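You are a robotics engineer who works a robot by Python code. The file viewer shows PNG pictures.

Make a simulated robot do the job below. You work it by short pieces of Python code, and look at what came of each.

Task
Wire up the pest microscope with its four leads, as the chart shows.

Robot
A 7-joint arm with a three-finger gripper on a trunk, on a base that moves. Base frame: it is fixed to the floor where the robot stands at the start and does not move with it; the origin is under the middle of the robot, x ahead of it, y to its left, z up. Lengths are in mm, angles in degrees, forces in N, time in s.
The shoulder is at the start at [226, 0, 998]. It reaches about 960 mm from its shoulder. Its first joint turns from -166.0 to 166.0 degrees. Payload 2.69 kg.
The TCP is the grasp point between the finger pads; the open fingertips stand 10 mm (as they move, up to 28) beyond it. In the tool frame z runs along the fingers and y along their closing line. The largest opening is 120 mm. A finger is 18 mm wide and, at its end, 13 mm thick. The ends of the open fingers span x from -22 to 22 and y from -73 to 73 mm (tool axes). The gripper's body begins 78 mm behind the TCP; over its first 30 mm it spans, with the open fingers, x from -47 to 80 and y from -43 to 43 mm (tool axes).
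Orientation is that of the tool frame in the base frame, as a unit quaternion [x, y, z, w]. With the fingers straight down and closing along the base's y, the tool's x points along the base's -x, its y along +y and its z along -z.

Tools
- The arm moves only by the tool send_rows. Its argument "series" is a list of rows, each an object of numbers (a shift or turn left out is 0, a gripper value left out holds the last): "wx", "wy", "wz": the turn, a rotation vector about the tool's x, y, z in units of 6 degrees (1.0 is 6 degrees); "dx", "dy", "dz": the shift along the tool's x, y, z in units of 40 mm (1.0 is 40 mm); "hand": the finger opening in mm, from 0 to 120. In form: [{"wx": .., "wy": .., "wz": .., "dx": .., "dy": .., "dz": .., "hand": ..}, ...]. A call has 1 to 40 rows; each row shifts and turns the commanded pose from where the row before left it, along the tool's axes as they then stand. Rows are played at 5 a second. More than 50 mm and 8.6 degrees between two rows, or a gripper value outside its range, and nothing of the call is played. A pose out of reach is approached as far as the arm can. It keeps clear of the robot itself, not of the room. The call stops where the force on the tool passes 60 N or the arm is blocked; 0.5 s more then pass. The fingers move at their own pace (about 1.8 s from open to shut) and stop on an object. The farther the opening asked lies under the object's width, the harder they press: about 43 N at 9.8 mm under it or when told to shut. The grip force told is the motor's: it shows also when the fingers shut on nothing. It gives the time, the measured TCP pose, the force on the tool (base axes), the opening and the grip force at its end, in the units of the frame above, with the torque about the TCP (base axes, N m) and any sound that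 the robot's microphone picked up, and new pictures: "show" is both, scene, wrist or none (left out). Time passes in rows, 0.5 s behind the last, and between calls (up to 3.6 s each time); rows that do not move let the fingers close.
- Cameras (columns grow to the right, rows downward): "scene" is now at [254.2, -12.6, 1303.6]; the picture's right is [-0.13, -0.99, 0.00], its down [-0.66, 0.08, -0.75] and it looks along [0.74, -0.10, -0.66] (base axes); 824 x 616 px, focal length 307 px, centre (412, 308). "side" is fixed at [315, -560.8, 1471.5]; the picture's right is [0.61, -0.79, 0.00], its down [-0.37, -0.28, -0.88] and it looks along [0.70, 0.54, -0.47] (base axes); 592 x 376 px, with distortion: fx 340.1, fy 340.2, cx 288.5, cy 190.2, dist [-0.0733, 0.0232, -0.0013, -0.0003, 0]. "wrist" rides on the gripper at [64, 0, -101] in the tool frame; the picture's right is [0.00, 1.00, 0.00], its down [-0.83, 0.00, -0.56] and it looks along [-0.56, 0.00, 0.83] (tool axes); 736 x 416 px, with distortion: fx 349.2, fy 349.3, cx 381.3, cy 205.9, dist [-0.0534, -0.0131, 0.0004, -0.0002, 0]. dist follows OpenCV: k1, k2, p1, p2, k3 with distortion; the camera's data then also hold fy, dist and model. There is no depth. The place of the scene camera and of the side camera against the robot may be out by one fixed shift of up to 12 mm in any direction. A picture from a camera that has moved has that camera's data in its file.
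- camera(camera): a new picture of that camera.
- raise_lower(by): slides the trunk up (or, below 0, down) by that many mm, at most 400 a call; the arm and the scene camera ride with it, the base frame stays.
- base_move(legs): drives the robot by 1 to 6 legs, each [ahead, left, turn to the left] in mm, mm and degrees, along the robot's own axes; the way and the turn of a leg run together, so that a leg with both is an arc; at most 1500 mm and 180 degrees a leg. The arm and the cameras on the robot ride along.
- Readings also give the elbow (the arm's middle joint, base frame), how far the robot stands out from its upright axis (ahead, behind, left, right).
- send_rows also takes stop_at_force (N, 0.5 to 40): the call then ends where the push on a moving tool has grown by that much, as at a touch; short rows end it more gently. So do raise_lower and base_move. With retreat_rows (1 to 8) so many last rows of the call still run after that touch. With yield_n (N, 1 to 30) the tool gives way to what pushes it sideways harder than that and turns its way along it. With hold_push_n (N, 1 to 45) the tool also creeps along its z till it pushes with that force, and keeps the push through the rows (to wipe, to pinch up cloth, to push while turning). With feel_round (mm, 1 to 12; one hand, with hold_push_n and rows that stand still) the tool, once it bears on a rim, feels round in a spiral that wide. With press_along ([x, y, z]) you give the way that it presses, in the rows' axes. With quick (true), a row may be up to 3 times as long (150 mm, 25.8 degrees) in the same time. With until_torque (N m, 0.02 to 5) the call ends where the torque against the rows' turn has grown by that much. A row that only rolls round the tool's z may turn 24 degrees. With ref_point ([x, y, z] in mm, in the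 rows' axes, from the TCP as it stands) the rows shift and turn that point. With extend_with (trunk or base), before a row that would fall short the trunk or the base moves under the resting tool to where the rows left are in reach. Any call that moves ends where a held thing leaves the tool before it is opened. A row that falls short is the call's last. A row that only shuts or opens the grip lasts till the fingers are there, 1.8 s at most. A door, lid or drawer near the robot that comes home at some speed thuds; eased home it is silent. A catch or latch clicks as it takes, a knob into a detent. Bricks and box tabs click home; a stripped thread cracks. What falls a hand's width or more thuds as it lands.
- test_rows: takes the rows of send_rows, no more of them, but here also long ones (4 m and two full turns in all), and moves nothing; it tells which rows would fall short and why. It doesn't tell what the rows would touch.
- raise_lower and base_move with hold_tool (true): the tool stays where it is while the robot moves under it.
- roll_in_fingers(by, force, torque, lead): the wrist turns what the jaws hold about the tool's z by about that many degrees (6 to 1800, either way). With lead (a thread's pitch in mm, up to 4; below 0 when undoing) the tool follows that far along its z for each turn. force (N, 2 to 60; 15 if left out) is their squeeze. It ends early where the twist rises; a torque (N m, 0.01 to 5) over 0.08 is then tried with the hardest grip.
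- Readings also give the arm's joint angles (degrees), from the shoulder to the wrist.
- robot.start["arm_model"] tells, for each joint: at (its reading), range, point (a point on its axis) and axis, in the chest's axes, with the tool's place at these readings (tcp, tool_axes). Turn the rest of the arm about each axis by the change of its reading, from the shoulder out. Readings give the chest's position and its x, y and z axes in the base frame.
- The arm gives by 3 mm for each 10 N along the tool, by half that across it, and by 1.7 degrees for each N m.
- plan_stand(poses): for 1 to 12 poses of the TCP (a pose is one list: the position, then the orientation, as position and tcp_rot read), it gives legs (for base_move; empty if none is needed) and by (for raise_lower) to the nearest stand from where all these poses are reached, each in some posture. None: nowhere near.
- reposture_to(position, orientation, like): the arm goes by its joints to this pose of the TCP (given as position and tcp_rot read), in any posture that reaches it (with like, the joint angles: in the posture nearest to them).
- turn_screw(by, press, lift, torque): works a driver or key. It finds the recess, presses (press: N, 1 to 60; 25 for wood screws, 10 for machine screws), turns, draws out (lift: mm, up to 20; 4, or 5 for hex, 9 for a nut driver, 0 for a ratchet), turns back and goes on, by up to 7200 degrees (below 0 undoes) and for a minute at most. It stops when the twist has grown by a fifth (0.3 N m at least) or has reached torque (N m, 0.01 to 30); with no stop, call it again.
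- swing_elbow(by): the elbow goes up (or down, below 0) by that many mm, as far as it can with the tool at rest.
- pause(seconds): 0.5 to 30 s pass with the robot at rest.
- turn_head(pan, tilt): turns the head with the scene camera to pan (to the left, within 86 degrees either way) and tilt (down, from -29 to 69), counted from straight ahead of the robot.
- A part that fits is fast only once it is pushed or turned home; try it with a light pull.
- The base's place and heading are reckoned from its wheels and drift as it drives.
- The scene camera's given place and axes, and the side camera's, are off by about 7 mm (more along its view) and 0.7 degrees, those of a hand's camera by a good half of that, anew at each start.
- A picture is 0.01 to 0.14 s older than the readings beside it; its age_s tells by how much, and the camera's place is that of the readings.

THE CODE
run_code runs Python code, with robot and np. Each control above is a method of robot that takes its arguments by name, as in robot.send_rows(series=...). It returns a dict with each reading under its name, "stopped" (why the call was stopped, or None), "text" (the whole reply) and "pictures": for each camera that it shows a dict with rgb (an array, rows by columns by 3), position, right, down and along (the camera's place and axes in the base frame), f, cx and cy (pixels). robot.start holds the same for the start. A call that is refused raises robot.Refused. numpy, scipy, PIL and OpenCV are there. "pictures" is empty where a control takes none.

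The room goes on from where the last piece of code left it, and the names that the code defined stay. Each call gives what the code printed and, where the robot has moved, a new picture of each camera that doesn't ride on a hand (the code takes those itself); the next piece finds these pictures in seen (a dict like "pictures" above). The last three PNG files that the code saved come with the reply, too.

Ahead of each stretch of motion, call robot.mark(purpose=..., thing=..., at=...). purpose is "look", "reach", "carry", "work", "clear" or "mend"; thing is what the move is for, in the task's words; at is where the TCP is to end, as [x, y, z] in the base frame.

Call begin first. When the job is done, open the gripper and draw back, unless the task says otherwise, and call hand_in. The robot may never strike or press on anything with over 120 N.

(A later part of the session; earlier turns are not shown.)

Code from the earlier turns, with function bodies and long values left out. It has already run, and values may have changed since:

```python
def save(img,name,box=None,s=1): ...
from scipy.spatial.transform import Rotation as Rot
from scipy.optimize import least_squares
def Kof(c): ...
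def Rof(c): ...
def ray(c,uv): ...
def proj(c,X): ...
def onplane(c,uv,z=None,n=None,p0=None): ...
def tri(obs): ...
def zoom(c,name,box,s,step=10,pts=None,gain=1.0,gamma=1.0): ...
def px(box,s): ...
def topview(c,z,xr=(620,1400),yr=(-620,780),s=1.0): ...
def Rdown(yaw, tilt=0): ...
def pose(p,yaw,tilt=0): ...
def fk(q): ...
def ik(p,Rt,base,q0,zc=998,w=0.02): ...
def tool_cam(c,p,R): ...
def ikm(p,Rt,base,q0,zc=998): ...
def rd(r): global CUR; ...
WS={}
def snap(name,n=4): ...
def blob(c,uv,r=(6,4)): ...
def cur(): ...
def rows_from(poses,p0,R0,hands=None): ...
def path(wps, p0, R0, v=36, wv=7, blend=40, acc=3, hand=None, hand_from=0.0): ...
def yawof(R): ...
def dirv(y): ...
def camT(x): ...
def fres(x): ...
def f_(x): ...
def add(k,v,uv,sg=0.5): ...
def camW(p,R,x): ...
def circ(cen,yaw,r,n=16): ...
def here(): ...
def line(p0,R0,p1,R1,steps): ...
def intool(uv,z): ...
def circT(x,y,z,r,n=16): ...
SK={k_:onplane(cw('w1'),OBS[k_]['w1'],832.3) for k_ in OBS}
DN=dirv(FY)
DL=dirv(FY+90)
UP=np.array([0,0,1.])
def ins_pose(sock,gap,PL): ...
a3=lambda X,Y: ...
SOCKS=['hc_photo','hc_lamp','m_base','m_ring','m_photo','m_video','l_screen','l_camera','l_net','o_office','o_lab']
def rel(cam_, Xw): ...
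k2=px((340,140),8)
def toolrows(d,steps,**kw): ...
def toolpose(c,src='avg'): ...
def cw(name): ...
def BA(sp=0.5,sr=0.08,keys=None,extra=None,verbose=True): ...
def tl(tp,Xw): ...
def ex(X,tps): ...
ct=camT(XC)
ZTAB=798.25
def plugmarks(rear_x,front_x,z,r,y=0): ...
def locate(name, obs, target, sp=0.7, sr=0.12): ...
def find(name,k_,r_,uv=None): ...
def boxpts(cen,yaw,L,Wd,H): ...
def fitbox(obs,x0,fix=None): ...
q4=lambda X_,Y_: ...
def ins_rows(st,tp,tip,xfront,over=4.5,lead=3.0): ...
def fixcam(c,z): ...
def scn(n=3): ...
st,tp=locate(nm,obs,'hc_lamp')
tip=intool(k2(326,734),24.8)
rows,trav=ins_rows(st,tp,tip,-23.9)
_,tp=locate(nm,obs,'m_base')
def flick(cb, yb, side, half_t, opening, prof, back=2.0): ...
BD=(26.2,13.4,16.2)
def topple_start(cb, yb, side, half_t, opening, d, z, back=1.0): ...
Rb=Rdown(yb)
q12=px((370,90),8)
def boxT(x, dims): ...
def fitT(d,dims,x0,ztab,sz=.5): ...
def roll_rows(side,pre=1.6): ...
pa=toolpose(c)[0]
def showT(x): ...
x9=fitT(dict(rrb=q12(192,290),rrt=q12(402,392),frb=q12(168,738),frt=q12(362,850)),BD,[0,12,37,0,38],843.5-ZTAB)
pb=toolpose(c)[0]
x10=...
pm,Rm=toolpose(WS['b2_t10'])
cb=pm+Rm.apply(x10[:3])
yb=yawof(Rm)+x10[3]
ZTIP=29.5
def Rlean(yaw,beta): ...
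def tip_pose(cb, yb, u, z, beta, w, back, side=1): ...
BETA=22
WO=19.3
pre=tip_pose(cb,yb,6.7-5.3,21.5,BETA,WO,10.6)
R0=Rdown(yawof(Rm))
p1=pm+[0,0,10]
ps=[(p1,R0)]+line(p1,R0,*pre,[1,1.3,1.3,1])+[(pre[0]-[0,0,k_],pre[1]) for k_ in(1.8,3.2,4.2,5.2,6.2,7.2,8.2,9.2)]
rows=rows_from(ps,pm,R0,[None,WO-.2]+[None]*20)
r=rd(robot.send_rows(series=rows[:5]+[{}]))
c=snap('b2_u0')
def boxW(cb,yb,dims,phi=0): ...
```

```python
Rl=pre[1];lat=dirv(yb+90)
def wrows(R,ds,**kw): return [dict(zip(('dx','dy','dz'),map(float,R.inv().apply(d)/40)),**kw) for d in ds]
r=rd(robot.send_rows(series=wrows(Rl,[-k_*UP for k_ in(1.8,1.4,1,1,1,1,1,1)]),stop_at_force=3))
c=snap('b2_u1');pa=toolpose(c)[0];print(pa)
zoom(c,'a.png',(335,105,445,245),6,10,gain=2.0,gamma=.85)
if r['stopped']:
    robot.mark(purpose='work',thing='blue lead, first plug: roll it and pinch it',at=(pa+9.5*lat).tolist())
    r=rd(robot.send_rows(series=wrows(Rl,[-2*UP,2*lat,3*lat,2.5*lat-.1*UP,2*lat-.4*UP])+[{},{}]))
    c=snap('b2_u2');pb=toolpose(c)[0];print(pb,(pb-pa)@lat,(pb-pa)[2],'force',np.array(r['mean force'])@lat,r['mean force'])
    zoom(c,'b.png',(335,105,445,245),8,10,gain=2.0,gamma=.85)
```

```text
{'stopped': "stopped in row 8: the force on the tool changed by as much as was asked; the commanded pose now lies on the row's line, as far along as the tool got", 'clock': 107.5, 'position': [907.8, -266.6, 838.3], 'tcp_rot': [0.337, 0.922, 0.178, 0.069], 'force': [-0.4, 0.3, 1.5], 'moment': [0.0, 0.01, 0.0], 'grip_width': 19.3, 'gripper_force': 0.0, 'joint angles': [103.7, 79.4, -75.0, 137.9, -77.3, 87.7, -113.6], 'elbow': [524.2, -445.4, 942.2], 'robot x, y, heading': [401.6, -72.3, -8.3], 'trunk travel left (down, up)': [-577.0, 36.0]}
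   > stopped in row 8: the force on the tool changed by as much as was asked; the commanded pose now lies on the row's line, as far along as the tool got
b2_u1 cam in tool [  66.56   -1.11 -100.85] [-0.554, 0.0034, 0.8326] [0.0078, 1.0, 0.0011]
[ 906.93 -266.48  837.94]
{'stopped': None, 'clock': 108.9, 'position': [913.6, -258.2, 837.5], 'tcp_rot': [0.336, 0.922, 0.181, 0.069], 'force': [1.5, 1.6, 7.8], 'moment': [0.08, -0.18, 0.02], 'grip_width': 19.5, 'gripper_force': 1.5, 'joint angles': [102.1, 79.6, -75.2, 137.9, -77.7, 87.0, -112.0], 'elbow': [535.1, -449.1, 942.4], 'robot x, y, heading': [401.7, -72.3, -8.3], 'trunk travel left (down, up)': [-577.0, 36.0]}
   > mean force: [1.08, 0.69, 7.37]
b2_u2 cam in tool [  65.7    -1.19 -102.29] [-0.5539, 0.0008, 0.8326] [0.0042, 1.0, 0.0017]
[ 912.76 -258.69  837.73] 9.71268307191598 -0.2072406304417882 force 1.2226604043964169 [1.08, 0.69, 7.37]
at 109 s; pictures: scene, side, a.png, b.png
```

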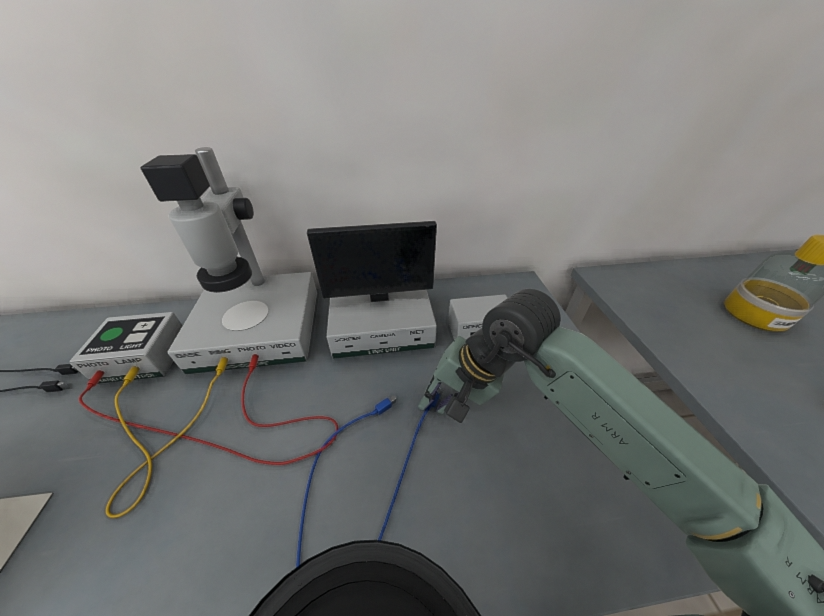

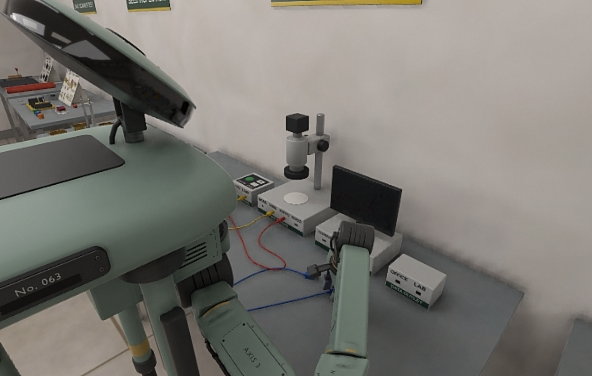

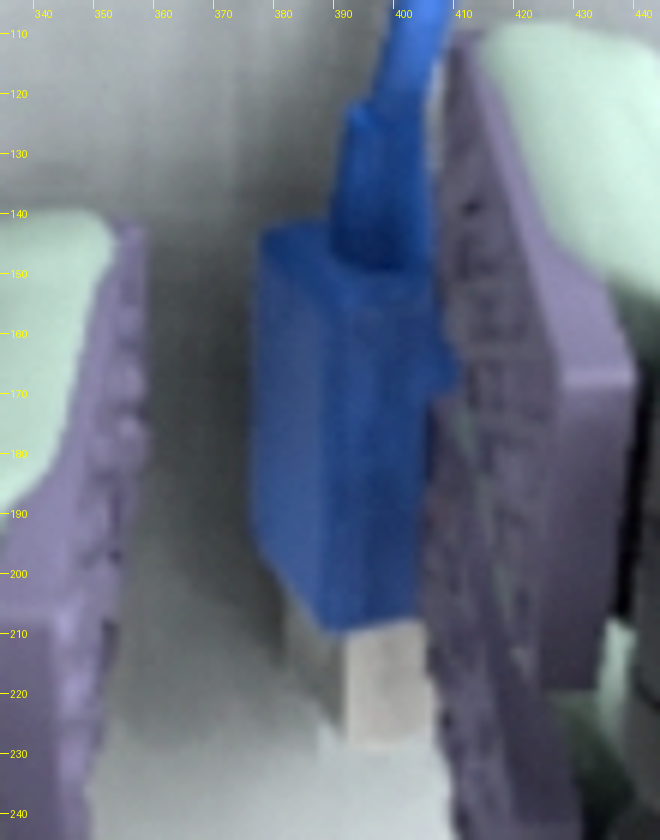

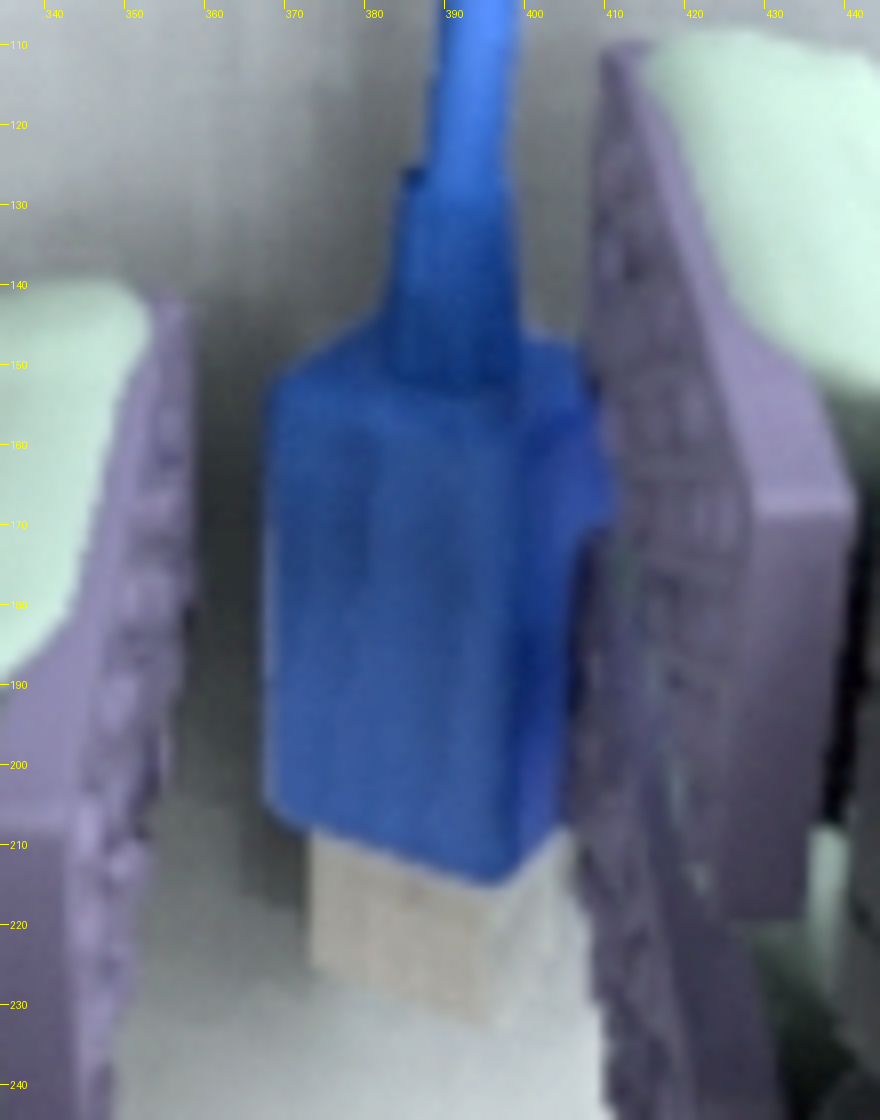

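```python
q13=px((335,105),8)
def fitL(nm,d,dims,x0,sz=.6):
    pm,Rm=toolpose(WS[nm])
    def fun(x):
        B=boxT(x,dims);zmin=min((pm+Rm.apply(b))[2] for b in B.values())
        return np.r_[np.concatenate([proj(ct,B[n])-uv for n,uv in d.items()]),(zmin-ZTAB)/sz]
    s=least_squares(fun,x0);print(s.x,np.abs(s.fun).max().round(1));B=boxT(s.x,dims)
    print({n:np.round((B['f'+n]+B['r'+n])[1:]/2,1).tolist() for n in('lt','rt','lb','rb')});return s.x
xu=fitL('b2_u2',dict(rrb=q13(262,382),rrt=q13(528,428),frb=q13(262,812),frt=q13(502,895)),BD,[-10,3,30,0,58])
xu1=fitL('b2_u1',dict(rrb=(377,143.5),frb=(375.5,196),frt=(388.5,210.5)),BD,[-10,3,30,0,22])
```

```text
[-9.76  3.55 32.55  0.1  59.53] 2.7
{'lt': [13.9, 34.2], 'rt': [7.1, 22.7], 'lb': [-0.0, 42.4], 'rb': [-6.8, 30.9]}
[-11.09   6.46  36.83  -1.03  21.97] 1.8
{'lt': [15.7, 31.8], 'rt': [3.3, 26.8], 'lb': [9.6, 46.8], 'rb': [-2.8, 41.8]}
at 109 s; pictures: none, as the robot has not moved
```

```python
r=rd(robot.send_rows(series=wrows(Rl,[1.4*lat-.5*UP,1.2*lat-.6*UP])+[{},{}]))
c=snap('b2_u3');pb=toolpose(c)[0];print(pb,(pb-pa)@lat,(pb-pa)[2],'force',np.array(r['mean force'])@lat,r['mean force'])
zoom(c,'b.png',(335,105,445,245),8,10,gain=2.0,gamma=.85)
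```

```text
{'stopped': None, 'clock': 109.8, 'position': [915.2, -256.4, 837.0], 'tcp_rot': [0.336, 0.922, 0.181, 0.069], 'force': [2.3, 1.4, 6.8], 'moment': [0.04, -0.18, 0.02], 'grip_width': 20.1, 'gripper_force': 2.0, 'joint angles': [101.7, 79.6, -75.4, 138.1, -78.0, 86.8, -111.6], 'elbow': [539.6, -451.1, 945.0], 'robot x, y, heading': [401.6, -72.3, -8.3], 'trunk travel left (down, up)': [-577.0, 36.0]}
   > mean force: [2.63, 1.41, 6.2]
b2_u3 cam in tool [  65.5    -0.85 -101.29] [-0.5546, 0.0002, 0.8321] [0.0048, 0.9999, 0.0029]
[ 914.66 -256.76  836.85] 12.420525401854317 -1.0946004217838663 force 2.7703050343127673 [2.63, 1.41, 6.2]
at 110 s; pictures: scene, side, b.png
```

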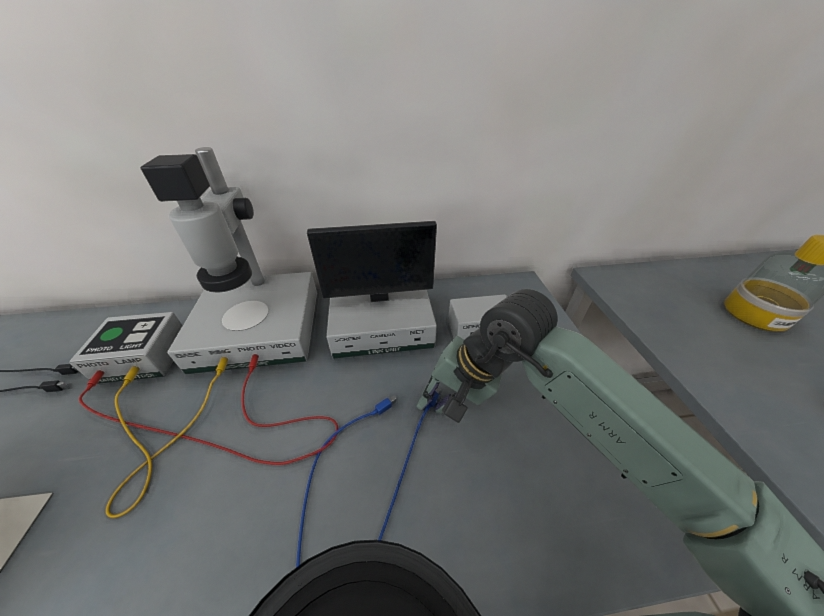

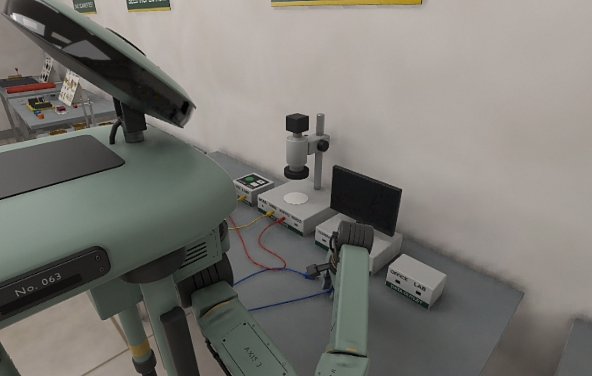

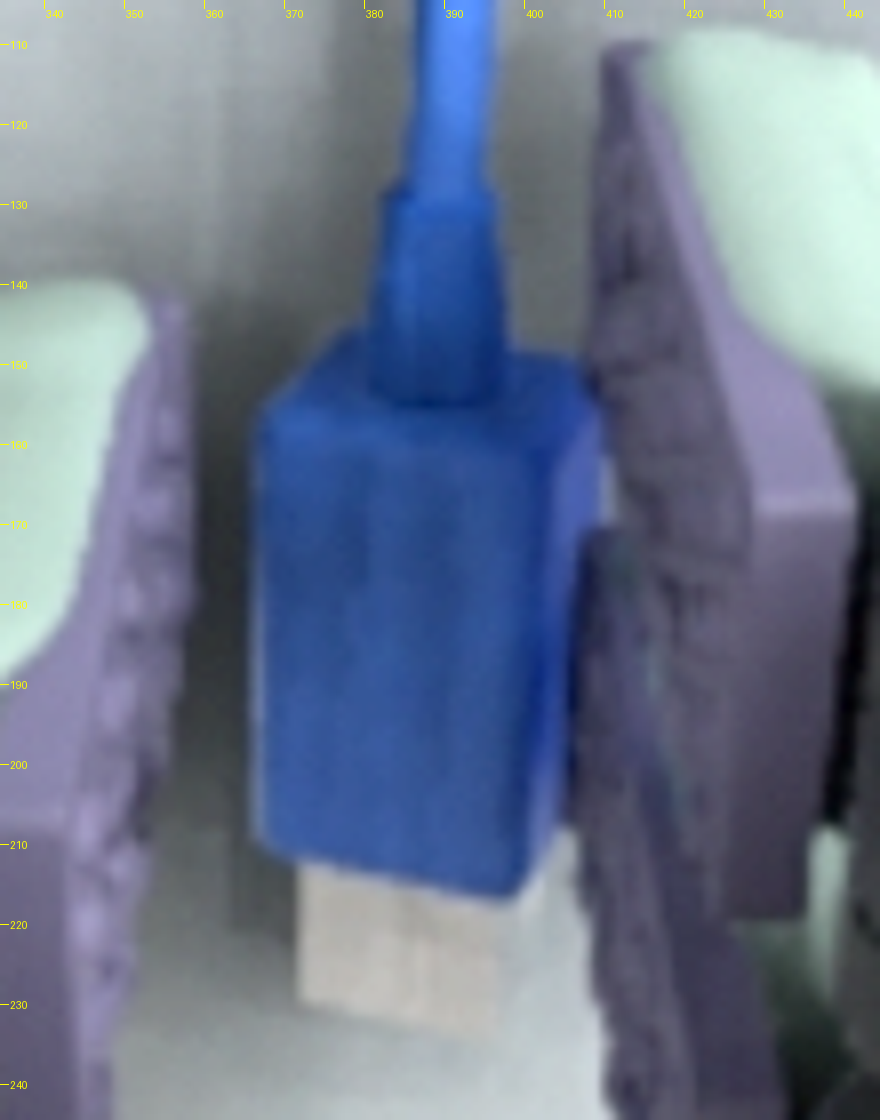

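```python
r=rd(robot.send_rows(series=[dict(dy=1.6/40,hand=16.0),{},{}]))
c=snap('b2_u4');pb=toolpose(c)[0];print(pb,(pb-pa)@lat,(pb-pa)[2],'force',np.array(r['mean force'])@lat,r['mean force'])
zoom(c,'b.png',(335,105,445,245),8,10,gain=2.0,gamma=.85)
```

```text
{'stopped': None, 'clock': 110.5, 'position': [916.5, -255.9, 837.5], 'tcp_rot': [0.335, 0.922, 0.182, 0.066], 'force': [-0.4, 1.8, 5.9], 'moment': [0.02, -0.09, 0.04], 'grip_width': 17.5, 'gripper_force': 5.2, 'joint angles': [101.5, 79.6, -75.4, 137.8, -77.8, 86.8, -111.6], 'elbow': [538.0, -450.0, 944.1], 'robot x, y, heading': [401.6, -72.3, -8.3], 'trunk travel left (down, up)': [-577.0, 36.0]}
   > mean force: [-0.11, 1.37, 6.38]
b2_u4 cam in tool [  66.32   -0.86 -101.09] [-0.558, 0.0005, 0.8299] [0.0026, 1.0001, 0.0012]
[ 915.81 -256.13  837.38] 13.635695059584258 -0.5568417096973235 force 0.9790779408328328 [-0.11, 1.37, 6.38]
at 111 s; pictures: scene, side, b.png
```

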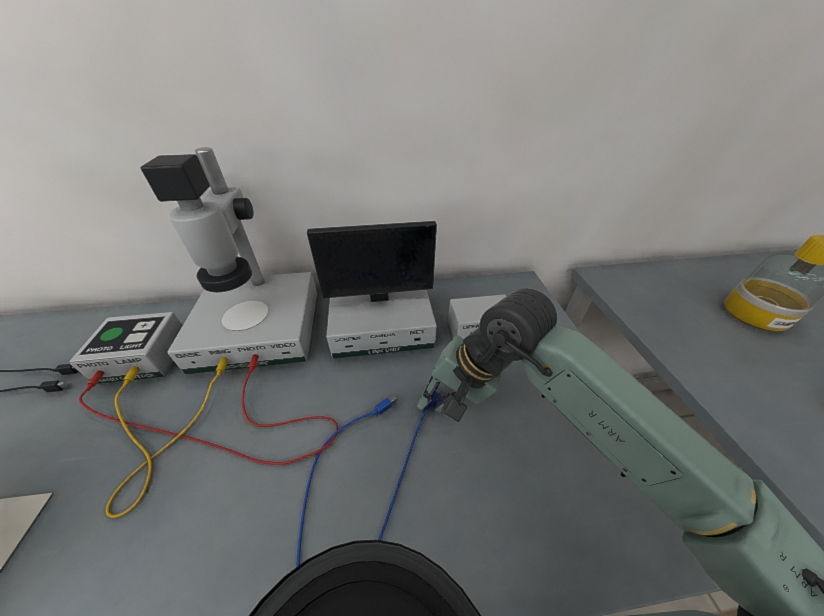

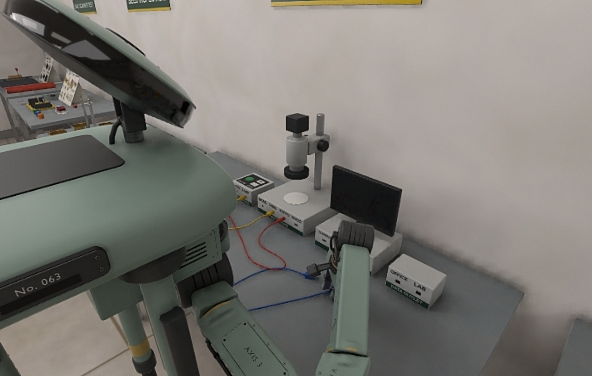

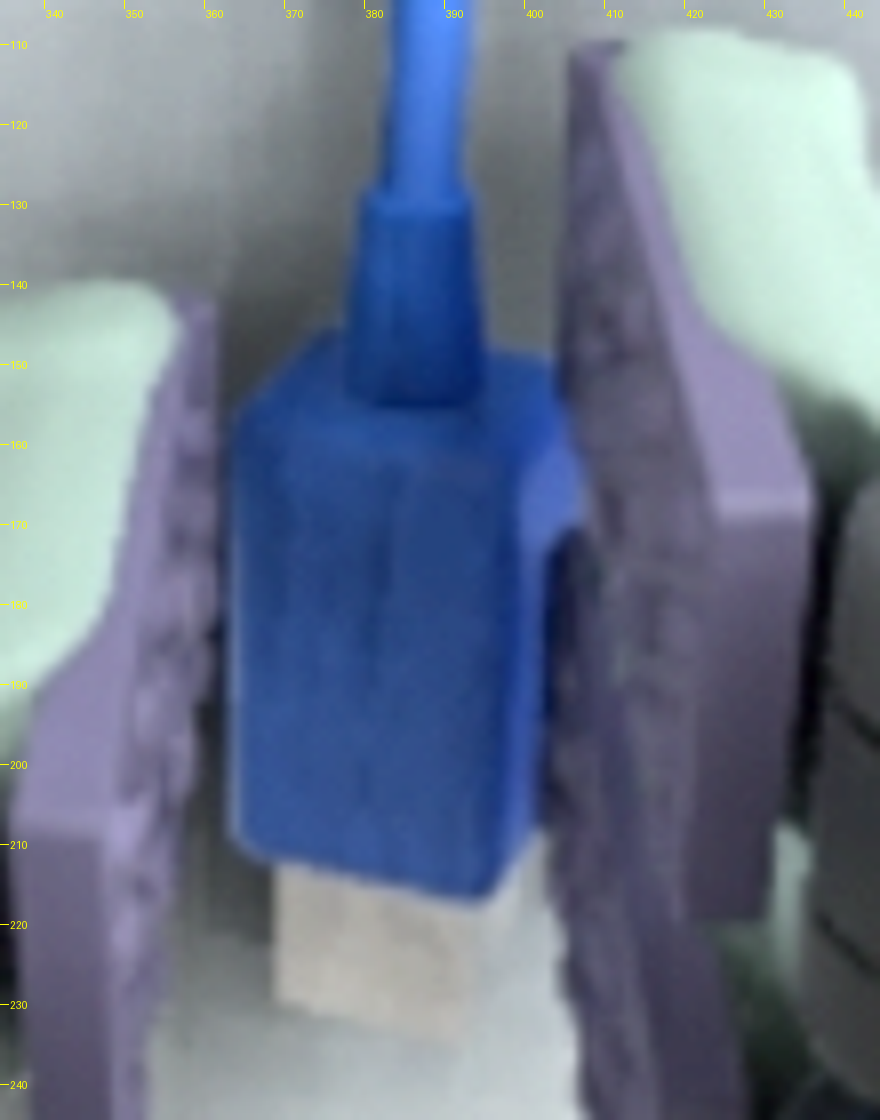

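```python
r=rd(robot.send_rows(series=wrows(Rl,[1.6*lat-.9*UP,1.5*lat-1.1*UP,1.4*lat-1.2*UP])+[{},{}]))
c=snap('b2_u5');pb=toolpose(c)[0];print(pb,(pb-pa)@lat,(pb-pa)[2],'force',np.array(r['mean force'])@lat,r['mean force'])
zoom(c,'b.png',(335,105,445,245),8,10,gain=2.0,gamma=.85)
```

```text
{'stopped': 'stopped in row 5: the held thing left the tool; the commanded pose is now the measured one', 'clock': 111.8, 'position': [918.8, -253.5, 832.9], 'tcp_rot': [0.337, 0.922, 0.179, 0.065], 'force': [-0.5, -0.1, -1.2], 'moment': [0.0, -0.01, 0.01], 'grip_width': 16.0, 'gripper_force': 1.2, 'joint angles': [100.9, 79.6, -76.1, 138.0, -78.6, 86.5, -110.9], 'elbow': [542.4, -453.9, 941.8], 'robot x, y, heading': [401.6, -72.3, -8.3], 'trunk travel left (down, up)': [-577.0, 36.0]}
   > mean force: [-0.69, -0.21, 1.8]
   > stopped in row 5: the held thing left the tool; the commanded pose is now the measured one
b2_u5 cam in tool [  66.13   -1.36 -101.2 ] [-0.555, 0.0033, 0.8319] [0.0047, 1.0, -0.0009]
[ 918.01 -253.71  832.7 ] 16.905453882450825 -5.243619779170672 force -0.6042688556527578 [-0.69, -0.21, 1.8]
at 112 s; pictures: scene, side, b.png
```

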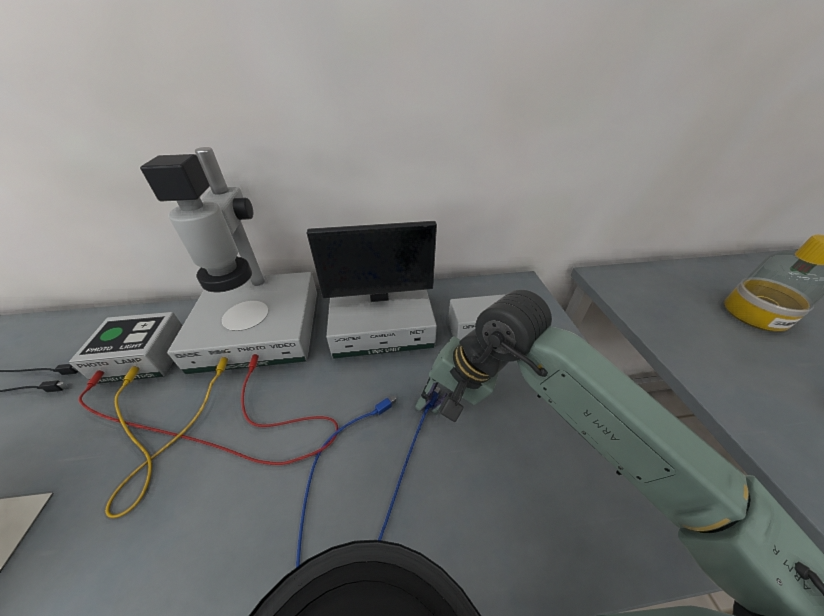

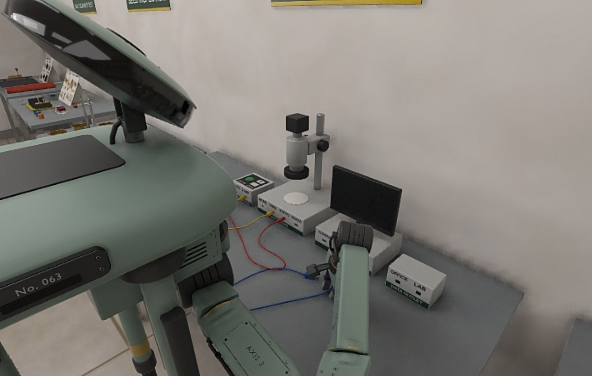

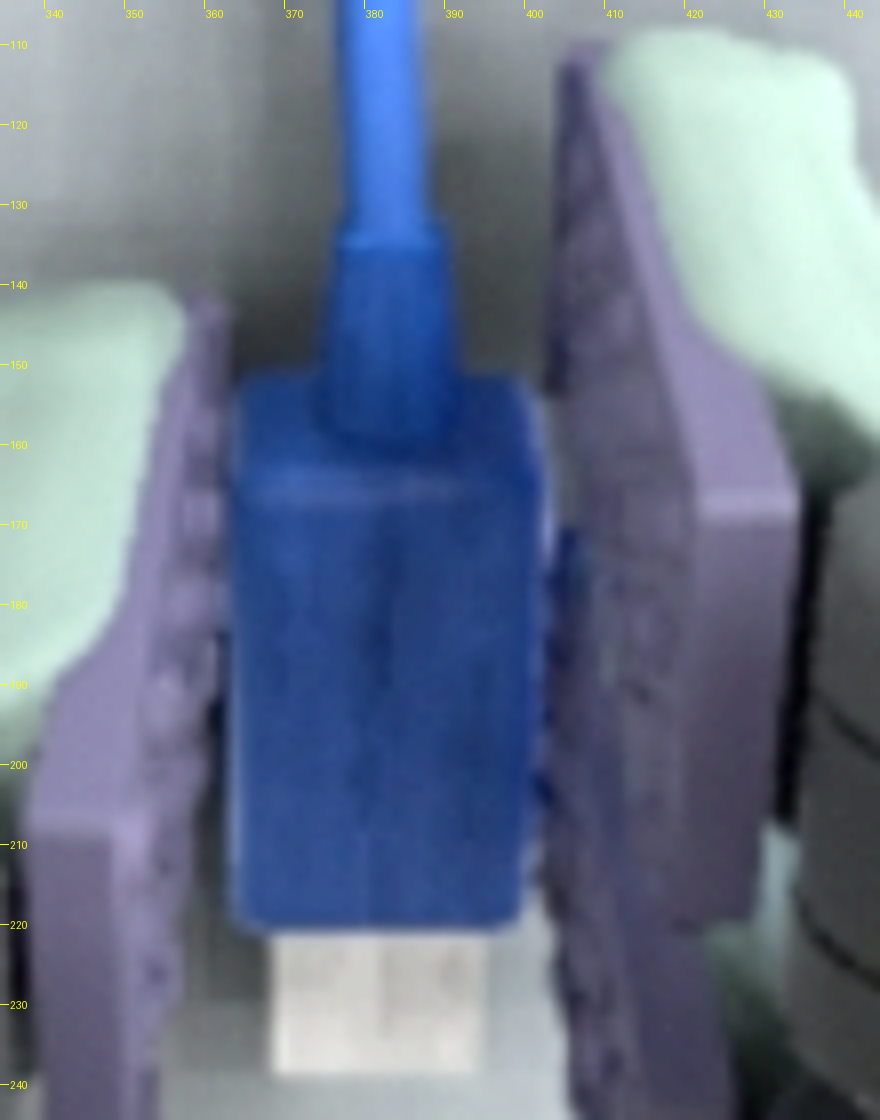

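```python
r=rd(robot.send_rows(series=[dict(hand=6.0),{},{}]))
c=snap('b2_grip');pb=toolpose(c)[0];print(pb)
zoom(c,'b.png',(345,120,425,250),9,10,gain=2.0,gamma=.85)
```

```text
{'stopped': None, 'clock': 112.9, 'position': [918.8, -253.6, 832.9], 'tcp_rot': [0.337, 0.922, 0.179, 0.065], 'force': [0.0, -0.1, 0.6], 'moment': [-0.01, 0.03, 0.01], 'grip_width': 16.0, 'gripper_force': 37.3, 'joint angles': [100.9, 79.6, -76.1, 138.0, -78.6, 86.5, -110.9], 'elbow': [542.4, -453.9, 941.8], 'robot x, y, heading': [401.6, -72.3, -8.3], 'trunk travel left (down, up)': [-577.0, 36.0]}
   > mean force: [0.2, -0.1, -0.02]
b2_grip cam in tool [  66.13   -1.36 -101.2 ] [-0.5549, 0.0032, 0.8319] [0.0047, 1.0, -0.0009]
[ 918.01 -253.81  832.69]
at 113 s; pictures: scene, side, b.png
```

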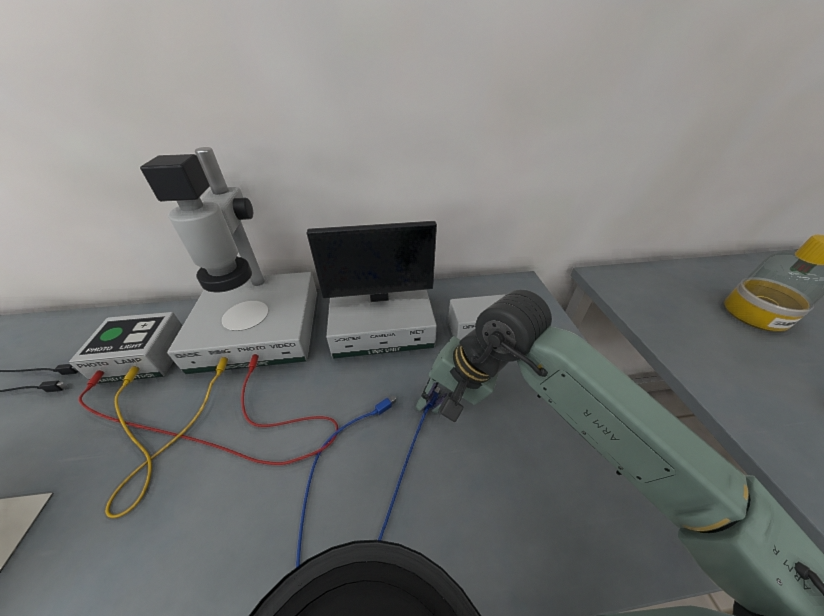

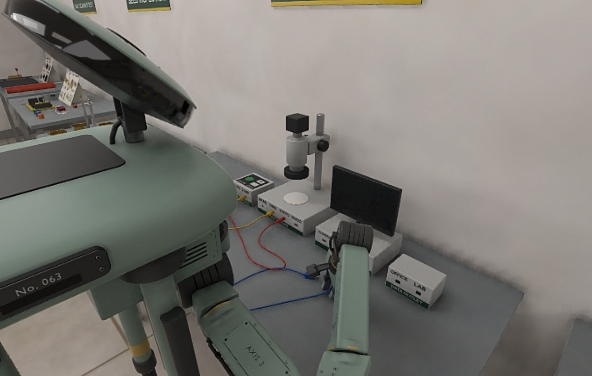

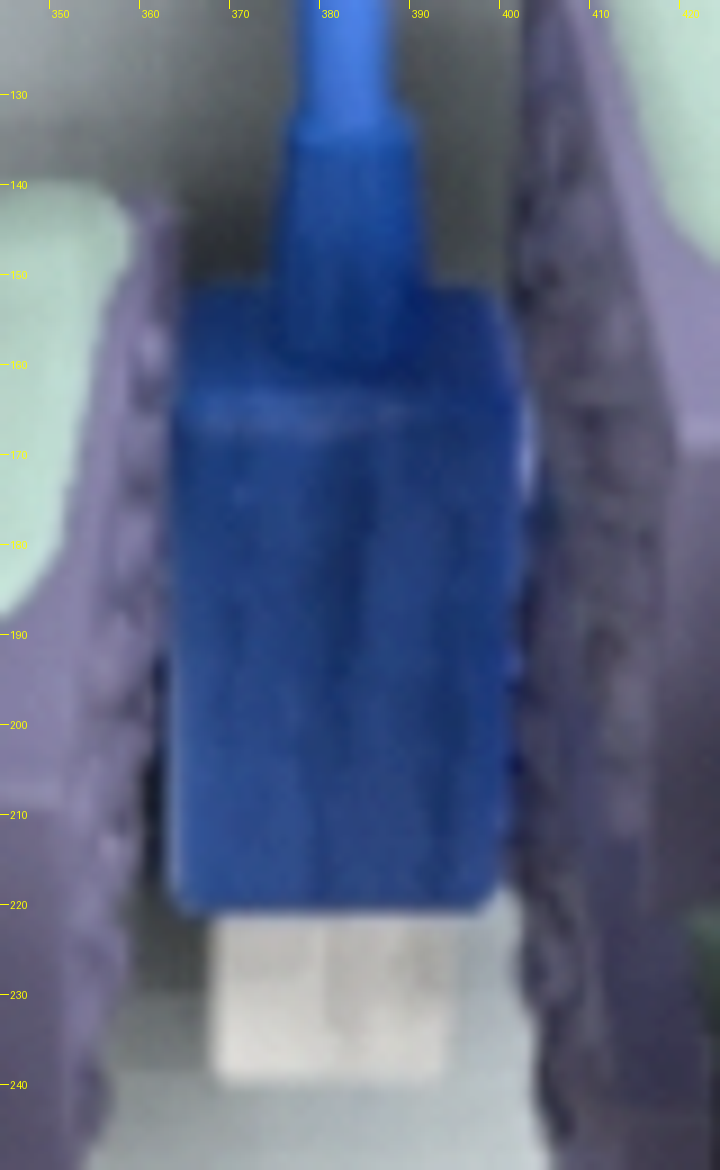

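```python
q14=px((345,120),9);BF=(26.2,16.0,13.2)
dd=dict(rrb=q14(182,287),rlb=q14(505,290),rrt=q14(168,412),rlt=q14(528,415),frt=q14(165,912),flt=q14(500,914))
xg=fitL('b2_grip',dd,BF,[-10,0,27,0,0.1])
xg2=fitL('b2_grip',dd,BF,[-10,0,27,0,0.1],sz=50)
zc=xg[2]
print('metal top corners',intool(q14(208,1082),zc-4.1),intool(q14(447,1082),zc-4.1),intool(q14(212,915),zc-4.1),intool(q14(458,915),zc-4.1))
XC_,X,TPS=BA(0.6,0.1,extra=ex);XC=XC_;ct=camT(XC)
for k_ in X:
    if k_ in SOCKS: SK[k_]=X[k_].copy()
print({k_:round((SK[k_]-SK['m_video'])@DN,2) for k_ in SK})
```

```text
[-11.07  -0.08  27.22  -0.86   0.85] 1.1
{'lt': [8.0, 20.7], 'rt': [-8.0, 20.5], 'lb': [7.8, 33.9], 'rb': [-8.2, 33.7]}
[-10.98  -0.08  27.05  -0.86   0.86] 1.1
{'lt': [8.0, 20.6], 'rt': [-8.0, 20.3], 'lb': [7.8, 33.8], 'rb': [-8.2, 33.5]}
metal top corners [-36.98  -6.44  23.12] [-36.88   5.72  23.12] [-26.48  -6.11  23.12] [-26.38   5.94  23.12]
cost 32.6 cam [  64.35   -1.24 -101.32    0.01    0.15   -0.27   28.1    -0.03    1.02] sd [0.29 0.23 0.32 0.07 0.11 0.08]
   l_net [1056.91 -262.84  834.01] sd [0.65 0.52 0.51] maxres 0.0
   l_camera [1066.79 -193.09  834.01] sd [0.62 0.44 0.51] maxres 0.2
   l_screen [1076.76 -124.02  834.02] sd [0.49 0.5  0.51] maxres 0.1
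   m_video [1094.29   -1.    834.01] sd [0.41 0.28 0.51] maxres 0.1
   m_photo [1102.39   56.53  834.01] sd [0.45 0.28 0.52] maxres 0.2
   m_base [1118.5   170.58  834.02] sd [0.45 0.38 0.51] maxres 0.1
   hc_lamp [1133.01  272.7   834.01] sd [0.65 0.66 0.52] maxres 0.1
   m_gb [1123.08  200.14  801.11] sd [0.9  0.67 0.97] maxres 0.4
   m_gt [1124.07  201.18  816.81] sd [0.92 0.67 0.9 ] maxres 1.0
   h_gb [1128.65  239.45  801.12] sd [0.96 0.9  0.98] maxres 0.4
   h_gt [1128.26  239.02  818.18] sd [1.04 0.95 0.98] maxres 0.4
   h_pan [1146.22  247.15  866.87] sd [1.51 1.26 1.32] maxres 0.0
   r1tip [1009.31  230.77  804.09] sd [0.45 0.59 0.71] maxres 0.3
   r1rear [996.2  192.3  804.09] sd [0.41 0.48 0.73] maxres 0.3
   o_office [1040.01 -381.93  834.01] sd [0.66 0.62 0.52] maxres 0.1
   o_lab [1031.53 -441.67  834.  ] sd [0.72 0.75 0.52] maxres 0.1
   m_ring [1110.46  114.08  833.99] sd [0.44 0.29 0.52] maxres 0.1
{'l_net': np.float64(0.12), 'l_camera': np.float64(0.02), 'l_screen': np.float64(0.09), 'm_video': np.float64(0.0), 'm_photo': np.float64(-0.13), 'm_base': np.float64(-0.35), 'hc_lamp': np.float64(-0.46), 'o_office': np.float64(0.27), 'o_lab': np.float64(0.35), 'm_ring': np.float64(-0.3), 'hc_photo': np.float64(-0.4)}
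at 113 s; pictures: none, as the robot has not moved
```

```python
PL=dict(tip=np.array([-37.0,-0.4,27.15]),yaw=-0.8)
p0,R0=toolpose(WS['b2_grip'])
pg,Rg=ins_pose(SK['o_lab'],12,PL)
rows,ps=path([(p0+[0,-8,48],Rlean(yb+2,13)),(pg-40*DN+[0,8,10],Rg),(pg-20*DN,Rg),(pg,Rg)],p0,R0,v=26,wv=6,blend=[25,25,10],acc=3)
t=robot.test_rows(series=rows)['text'];print(len(rows),t)
if t.startswith('every'):
    robot.mark(purpose='carry',thing='blue lead, first plug, to data outlet LAB',at=pg.tolist())
    r=rd(robot.send_rows(series=rows+[{}]));CMD=(pg,Rg)
    nm='b2_ins0';c=snap(nm);print(pg,toolpose(c)[0],yawof(toolpose(c)[1]),np.degrees((toolpose(c)[1]*Rg.inv()).as_rotvec()));save(c['rgb'],'a.png',None,2)
    zoom(c,'b.png',(340,140,425,290),8,10,np.vstack([proj(cw(nm),SK['o_lab']),proj(ct,list(boxT(xg,BF).values()))]),gain=1.7)
```

```text
13 every row is in reach
{'stopped': None, 'clock': 115.9, 'position': [984.3, -433.5, 859.2], 'tcp_rot': [0.065, 0.998, 0.0, 0.001], 'force': [0.3, 0.4, -0.2], 'moment': [-0.02, 0.04, -0.02], 'grip_width': 16.0, 'gripper_force': 37.3, 'joint angles': [86.9, 93.8, -78.6, 104.8, -83.4, 99.9, -162.0], 'elbow': [628.0, -461.3, 1027.0], 'robot x, y, heading': [401.6, -72.3, -8.3], 'trunk travel left (down, up)': [-577.0, 36.0]}
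b2_ins0 cam in tool [  67.58   -0.68 -101.94] [-0.5565, 0.0021, 0.8309] [0.0051, 1.0, 0.0008]
[ 983.01 -434.84  861.15] [ 983.15 -433.79  859.69] -7.450497991361918 [-0.06 -0.13 -0.1 ]
at 116 s; pictures: scene, side, a.png, b.png
```

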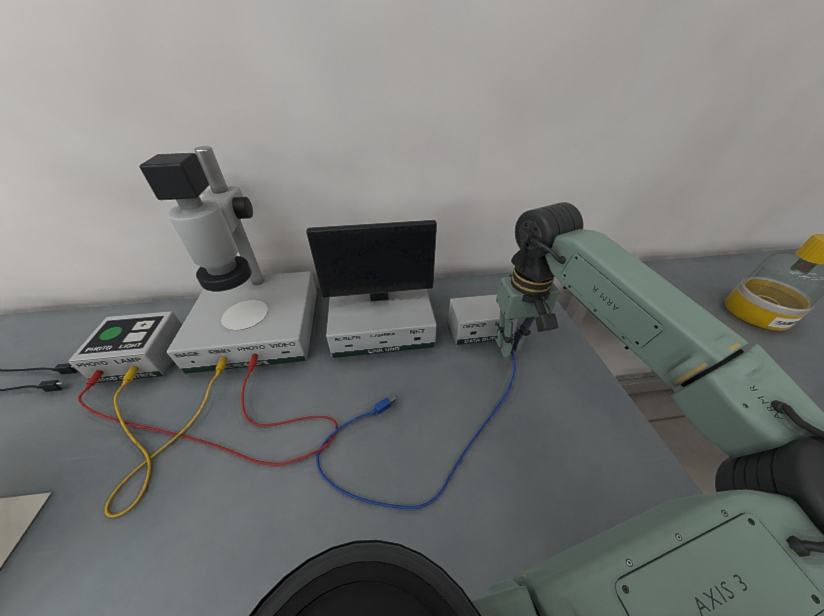

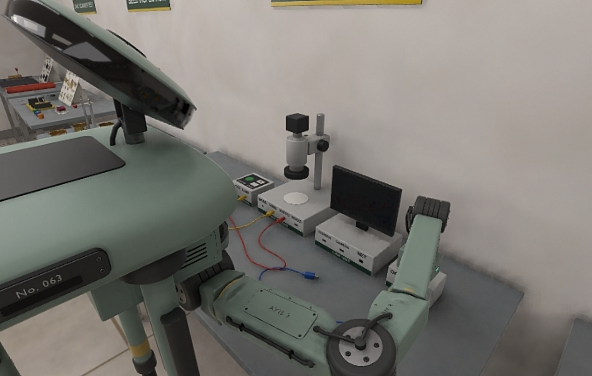

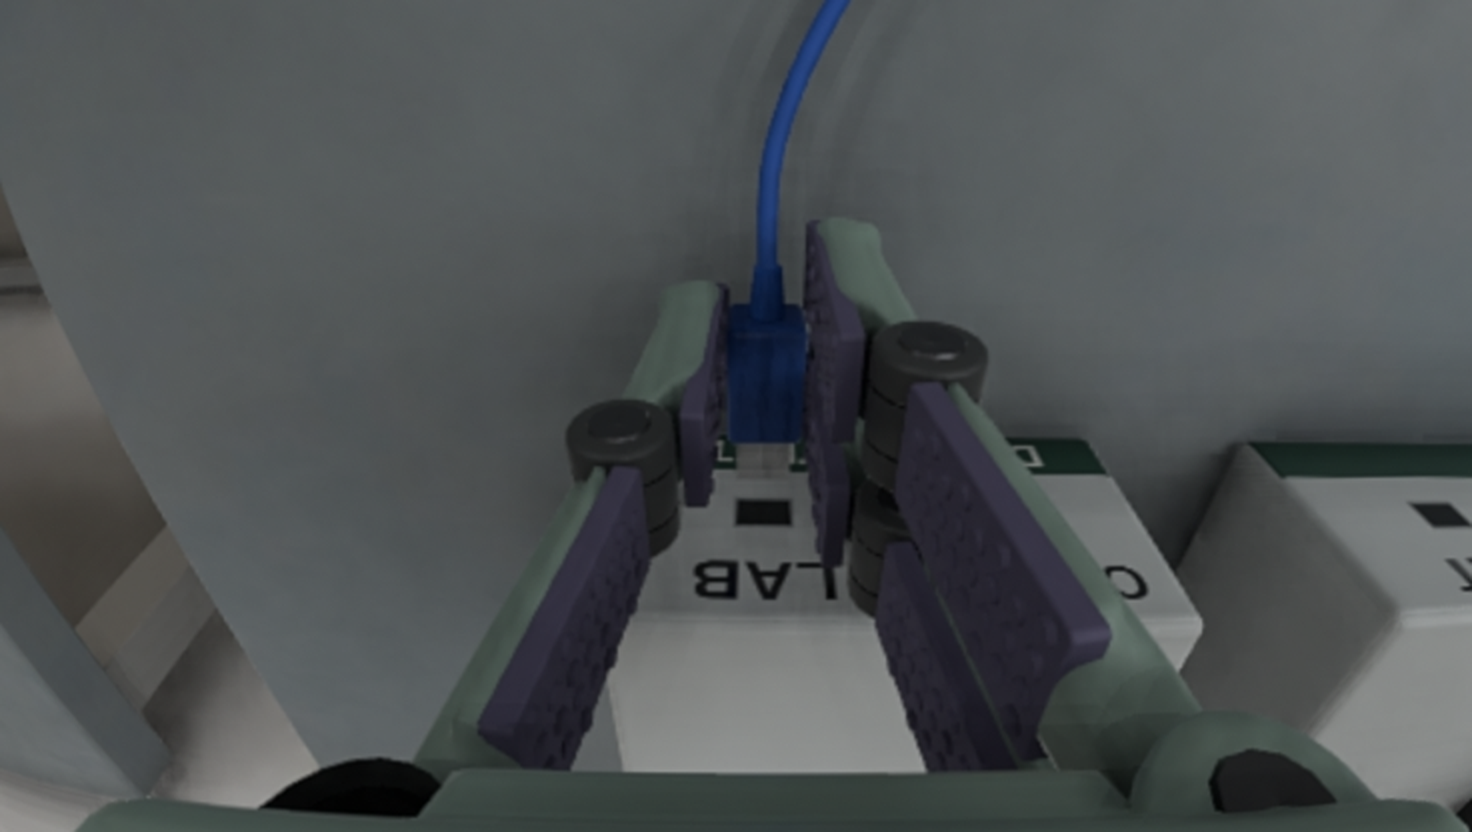

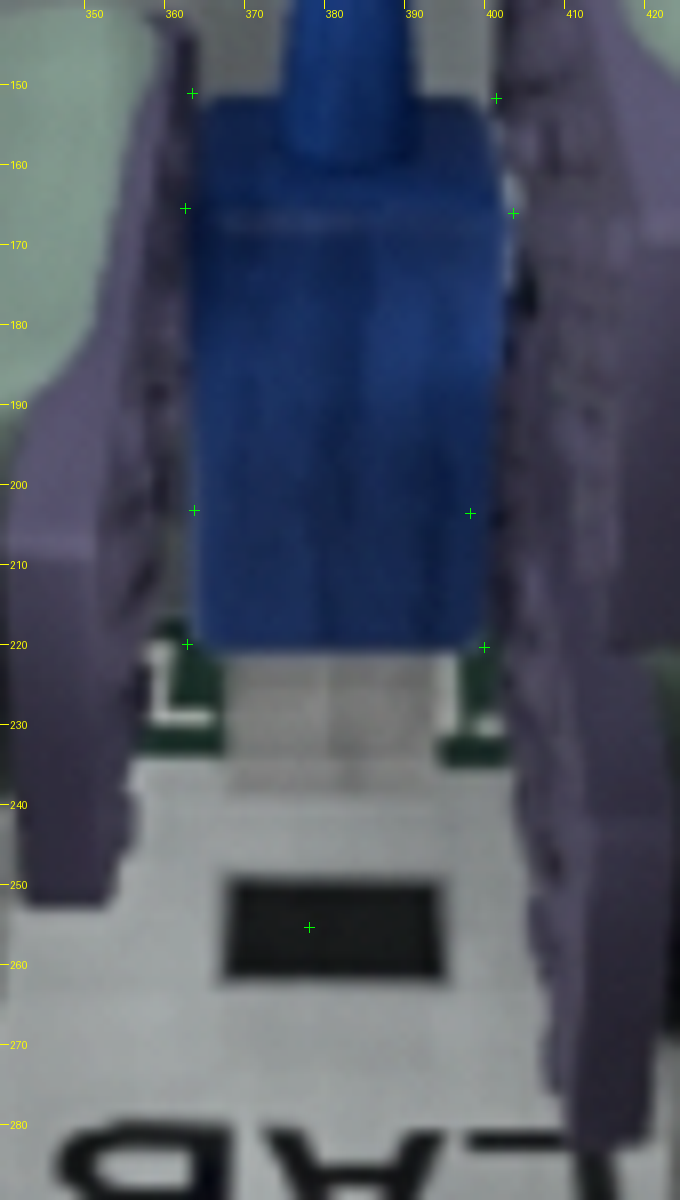

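```python
obs={'o_lab':(find(nm,'o_lab',(19,11)),.7),'l_net':(find(nm,'l_net',(20,11)),.5)}
st,tp=locate(nm,obs,'o_lab');print('socket in tool',st)
tip=intool(k2(330,796),27.15-4.1);tip[2]=27.15;print(tip)
rows,trav=ins_rows(st,tp,tip,-24.1,over=5)
robot.mark(purpose='work',thing='blue lead, first plug, into data outlet LAB',at=(tp[0]+trav*DN).tolist())
pa=tp[0]
r=rd(robot.send_rows(series=rows,stop_at_force=16))
nm='b2_ins1';c=snap(nm);pb=toolpose(c)[0];print(pb,'moved',(pb-pa)@DN,(pb-pa)@DL,(pb-pa)[2])
zoom(c,'b.png',(340,140,425,290),8,10,proj(ct,list(boxT(xg,BF).values())),gain=1.7);save(c['rgb'],'a.png',None,2)
```

```text
o_lab [378.2 255.5] [381.43 255.81]
Traceback (most recent call last):
  File "code77", line 2, in <module>
    obs={'o_lab':(find(nm,'o_lab',(19,11)),.7),'l_net':(find(nm,'l_net',(20,11)),.5)}
                                                        ~~~~^^^^^^^^^^^^^^^^^^^^
  File "code34", line 15, in find
    u0=proj(cw(name),SK[k_]) if uv is None else uv;u=blob(WS[name],u0,r_);print(k_,np.round(u0,1),u);return u
                                                     ~~~~^^^^^^^^^^^^^^^^
  File "code9", line 6, in blob
    Y,X=np.mgrid[v-r[1]:v+r[1]+1,u-r[0]:u+r[0]+1];cu,cv_=(d*X).sum()/d.sum(),(d*Y).sum()/d.sum();u,v=int(round(cu)),int(round(cv_))
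                                                          ~^~
ValueError: operands could not be broadcast together with shapes (23,37) (23,41)
at 116 s; pictures: none, as the robot has not moved
```

```python
def blob(c,uv,r=(6,4)):
    g=c['rgb'].astype(float).mean(2);u,v=int(round(uv[0])),int(round(uv[1]));Hh,Ww=g.shape
    for it in range(2):
        y0,y1,x0,x1=max(v-r[1],0),min(v+r[1]+1,Hh),max(u-r[0],0),min(u+r[0]+1,Ww)
        w=g[y0:y1,x0:x1];bg=np.percentile(w,80);d=np.clip(bg-w-0.2*(bg-w.min()),0,None)
        Y,X_=np.mgrid[y0:y1,x0:x1];cu,cv_=(d*X_).sum()/d.sum(),(d*Y).sum()/d.sum();u,v=int(round(cu)),int(round(cv_))
    return np.array([cu,cv_])
obs={'o_lab':(find(nm,'o_lab',(19,11)),.7),'l_net':(find(nm,'l_net',(20,11)),.5)}
st,tp=locate(nm,obs,'o_lab');print('socket in tool',st)
tip=intool(k2(330,796),27.15-4.1);tip[2]=27.15;print(tip)
rows,trav=ins_rows(st,tp,tip,-24.1,over=5)
assert abs(st[2]-27.15)<3 and abs(st[1])<3
robot.mark(purpose='work',thing='blue lead, first plug, into data outlet LAB',at=(tp[0]+trav*DN).tolist())
pa=tp[0]
r=rd(robot.send_rows(series=rows,stop_at_force=16))
nm='b2_ins1';c=snap(nm);pb=toolpose(c)[0];print(pb,'moved',(pb-pa)@DN,(pb-pa)@DL,(pb-pa)[2])
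zoom(c,'b.png',(340,140,425,290),8,10,proj(ct,list(boxT(xg,BF).values())),gain=1.7);save(c['rgb'],'a.png',None,2)
```

```text
o_lab [378.2 255.5] [381.44 255.81]
l_net [719.5 257.2] [720.02 257.03]
dpose [-0.3  -0.62  0.06  0.03 -0.   -0.04] dsock [ 0.84 -0.09] cost 2.7
socket in tool [-49.16  -0.01  25.86]
[-36.48  -0.42  27.15]
gap 12.7 offset [-0.01  0.55 -1.32] depth 12.4
{'stopped': None, 'clock': 118.8, 'position': [1007.5, -437.9, 859.3], 'tcp_rot': [0.064, 0.998, 0.003, -0.007], 'force': [-16.8, 2.6, -2.1], 'moment': [0.08, 0.38, 0.05], 'grip_width': 16.0, 'gripper_force': 37.2, 'joint angles': [82.4, 94.4, -79.5, 99.5, -83.5, 100.3, -162.8], 'elbow': [656.5, -463.8, 1032.6], 'robot x, y, heading': [401.5, -72.3, -8.3], 'trunk travel left (down, up)': [-577.0, 36.0]}
   > heard: snap
b2_ins1 cam in tool [  65.04    1.52 -103.37] [-0.5565, -0.002, 0.8308] [0.0029, 0.9999, 0.0042]
[1007.74 -437.51  860.51] moved 25.07255324613813 0.45722385851079056 0.7559541071547073
at 119 s; pictures: scene, side, b.png, a.png
```

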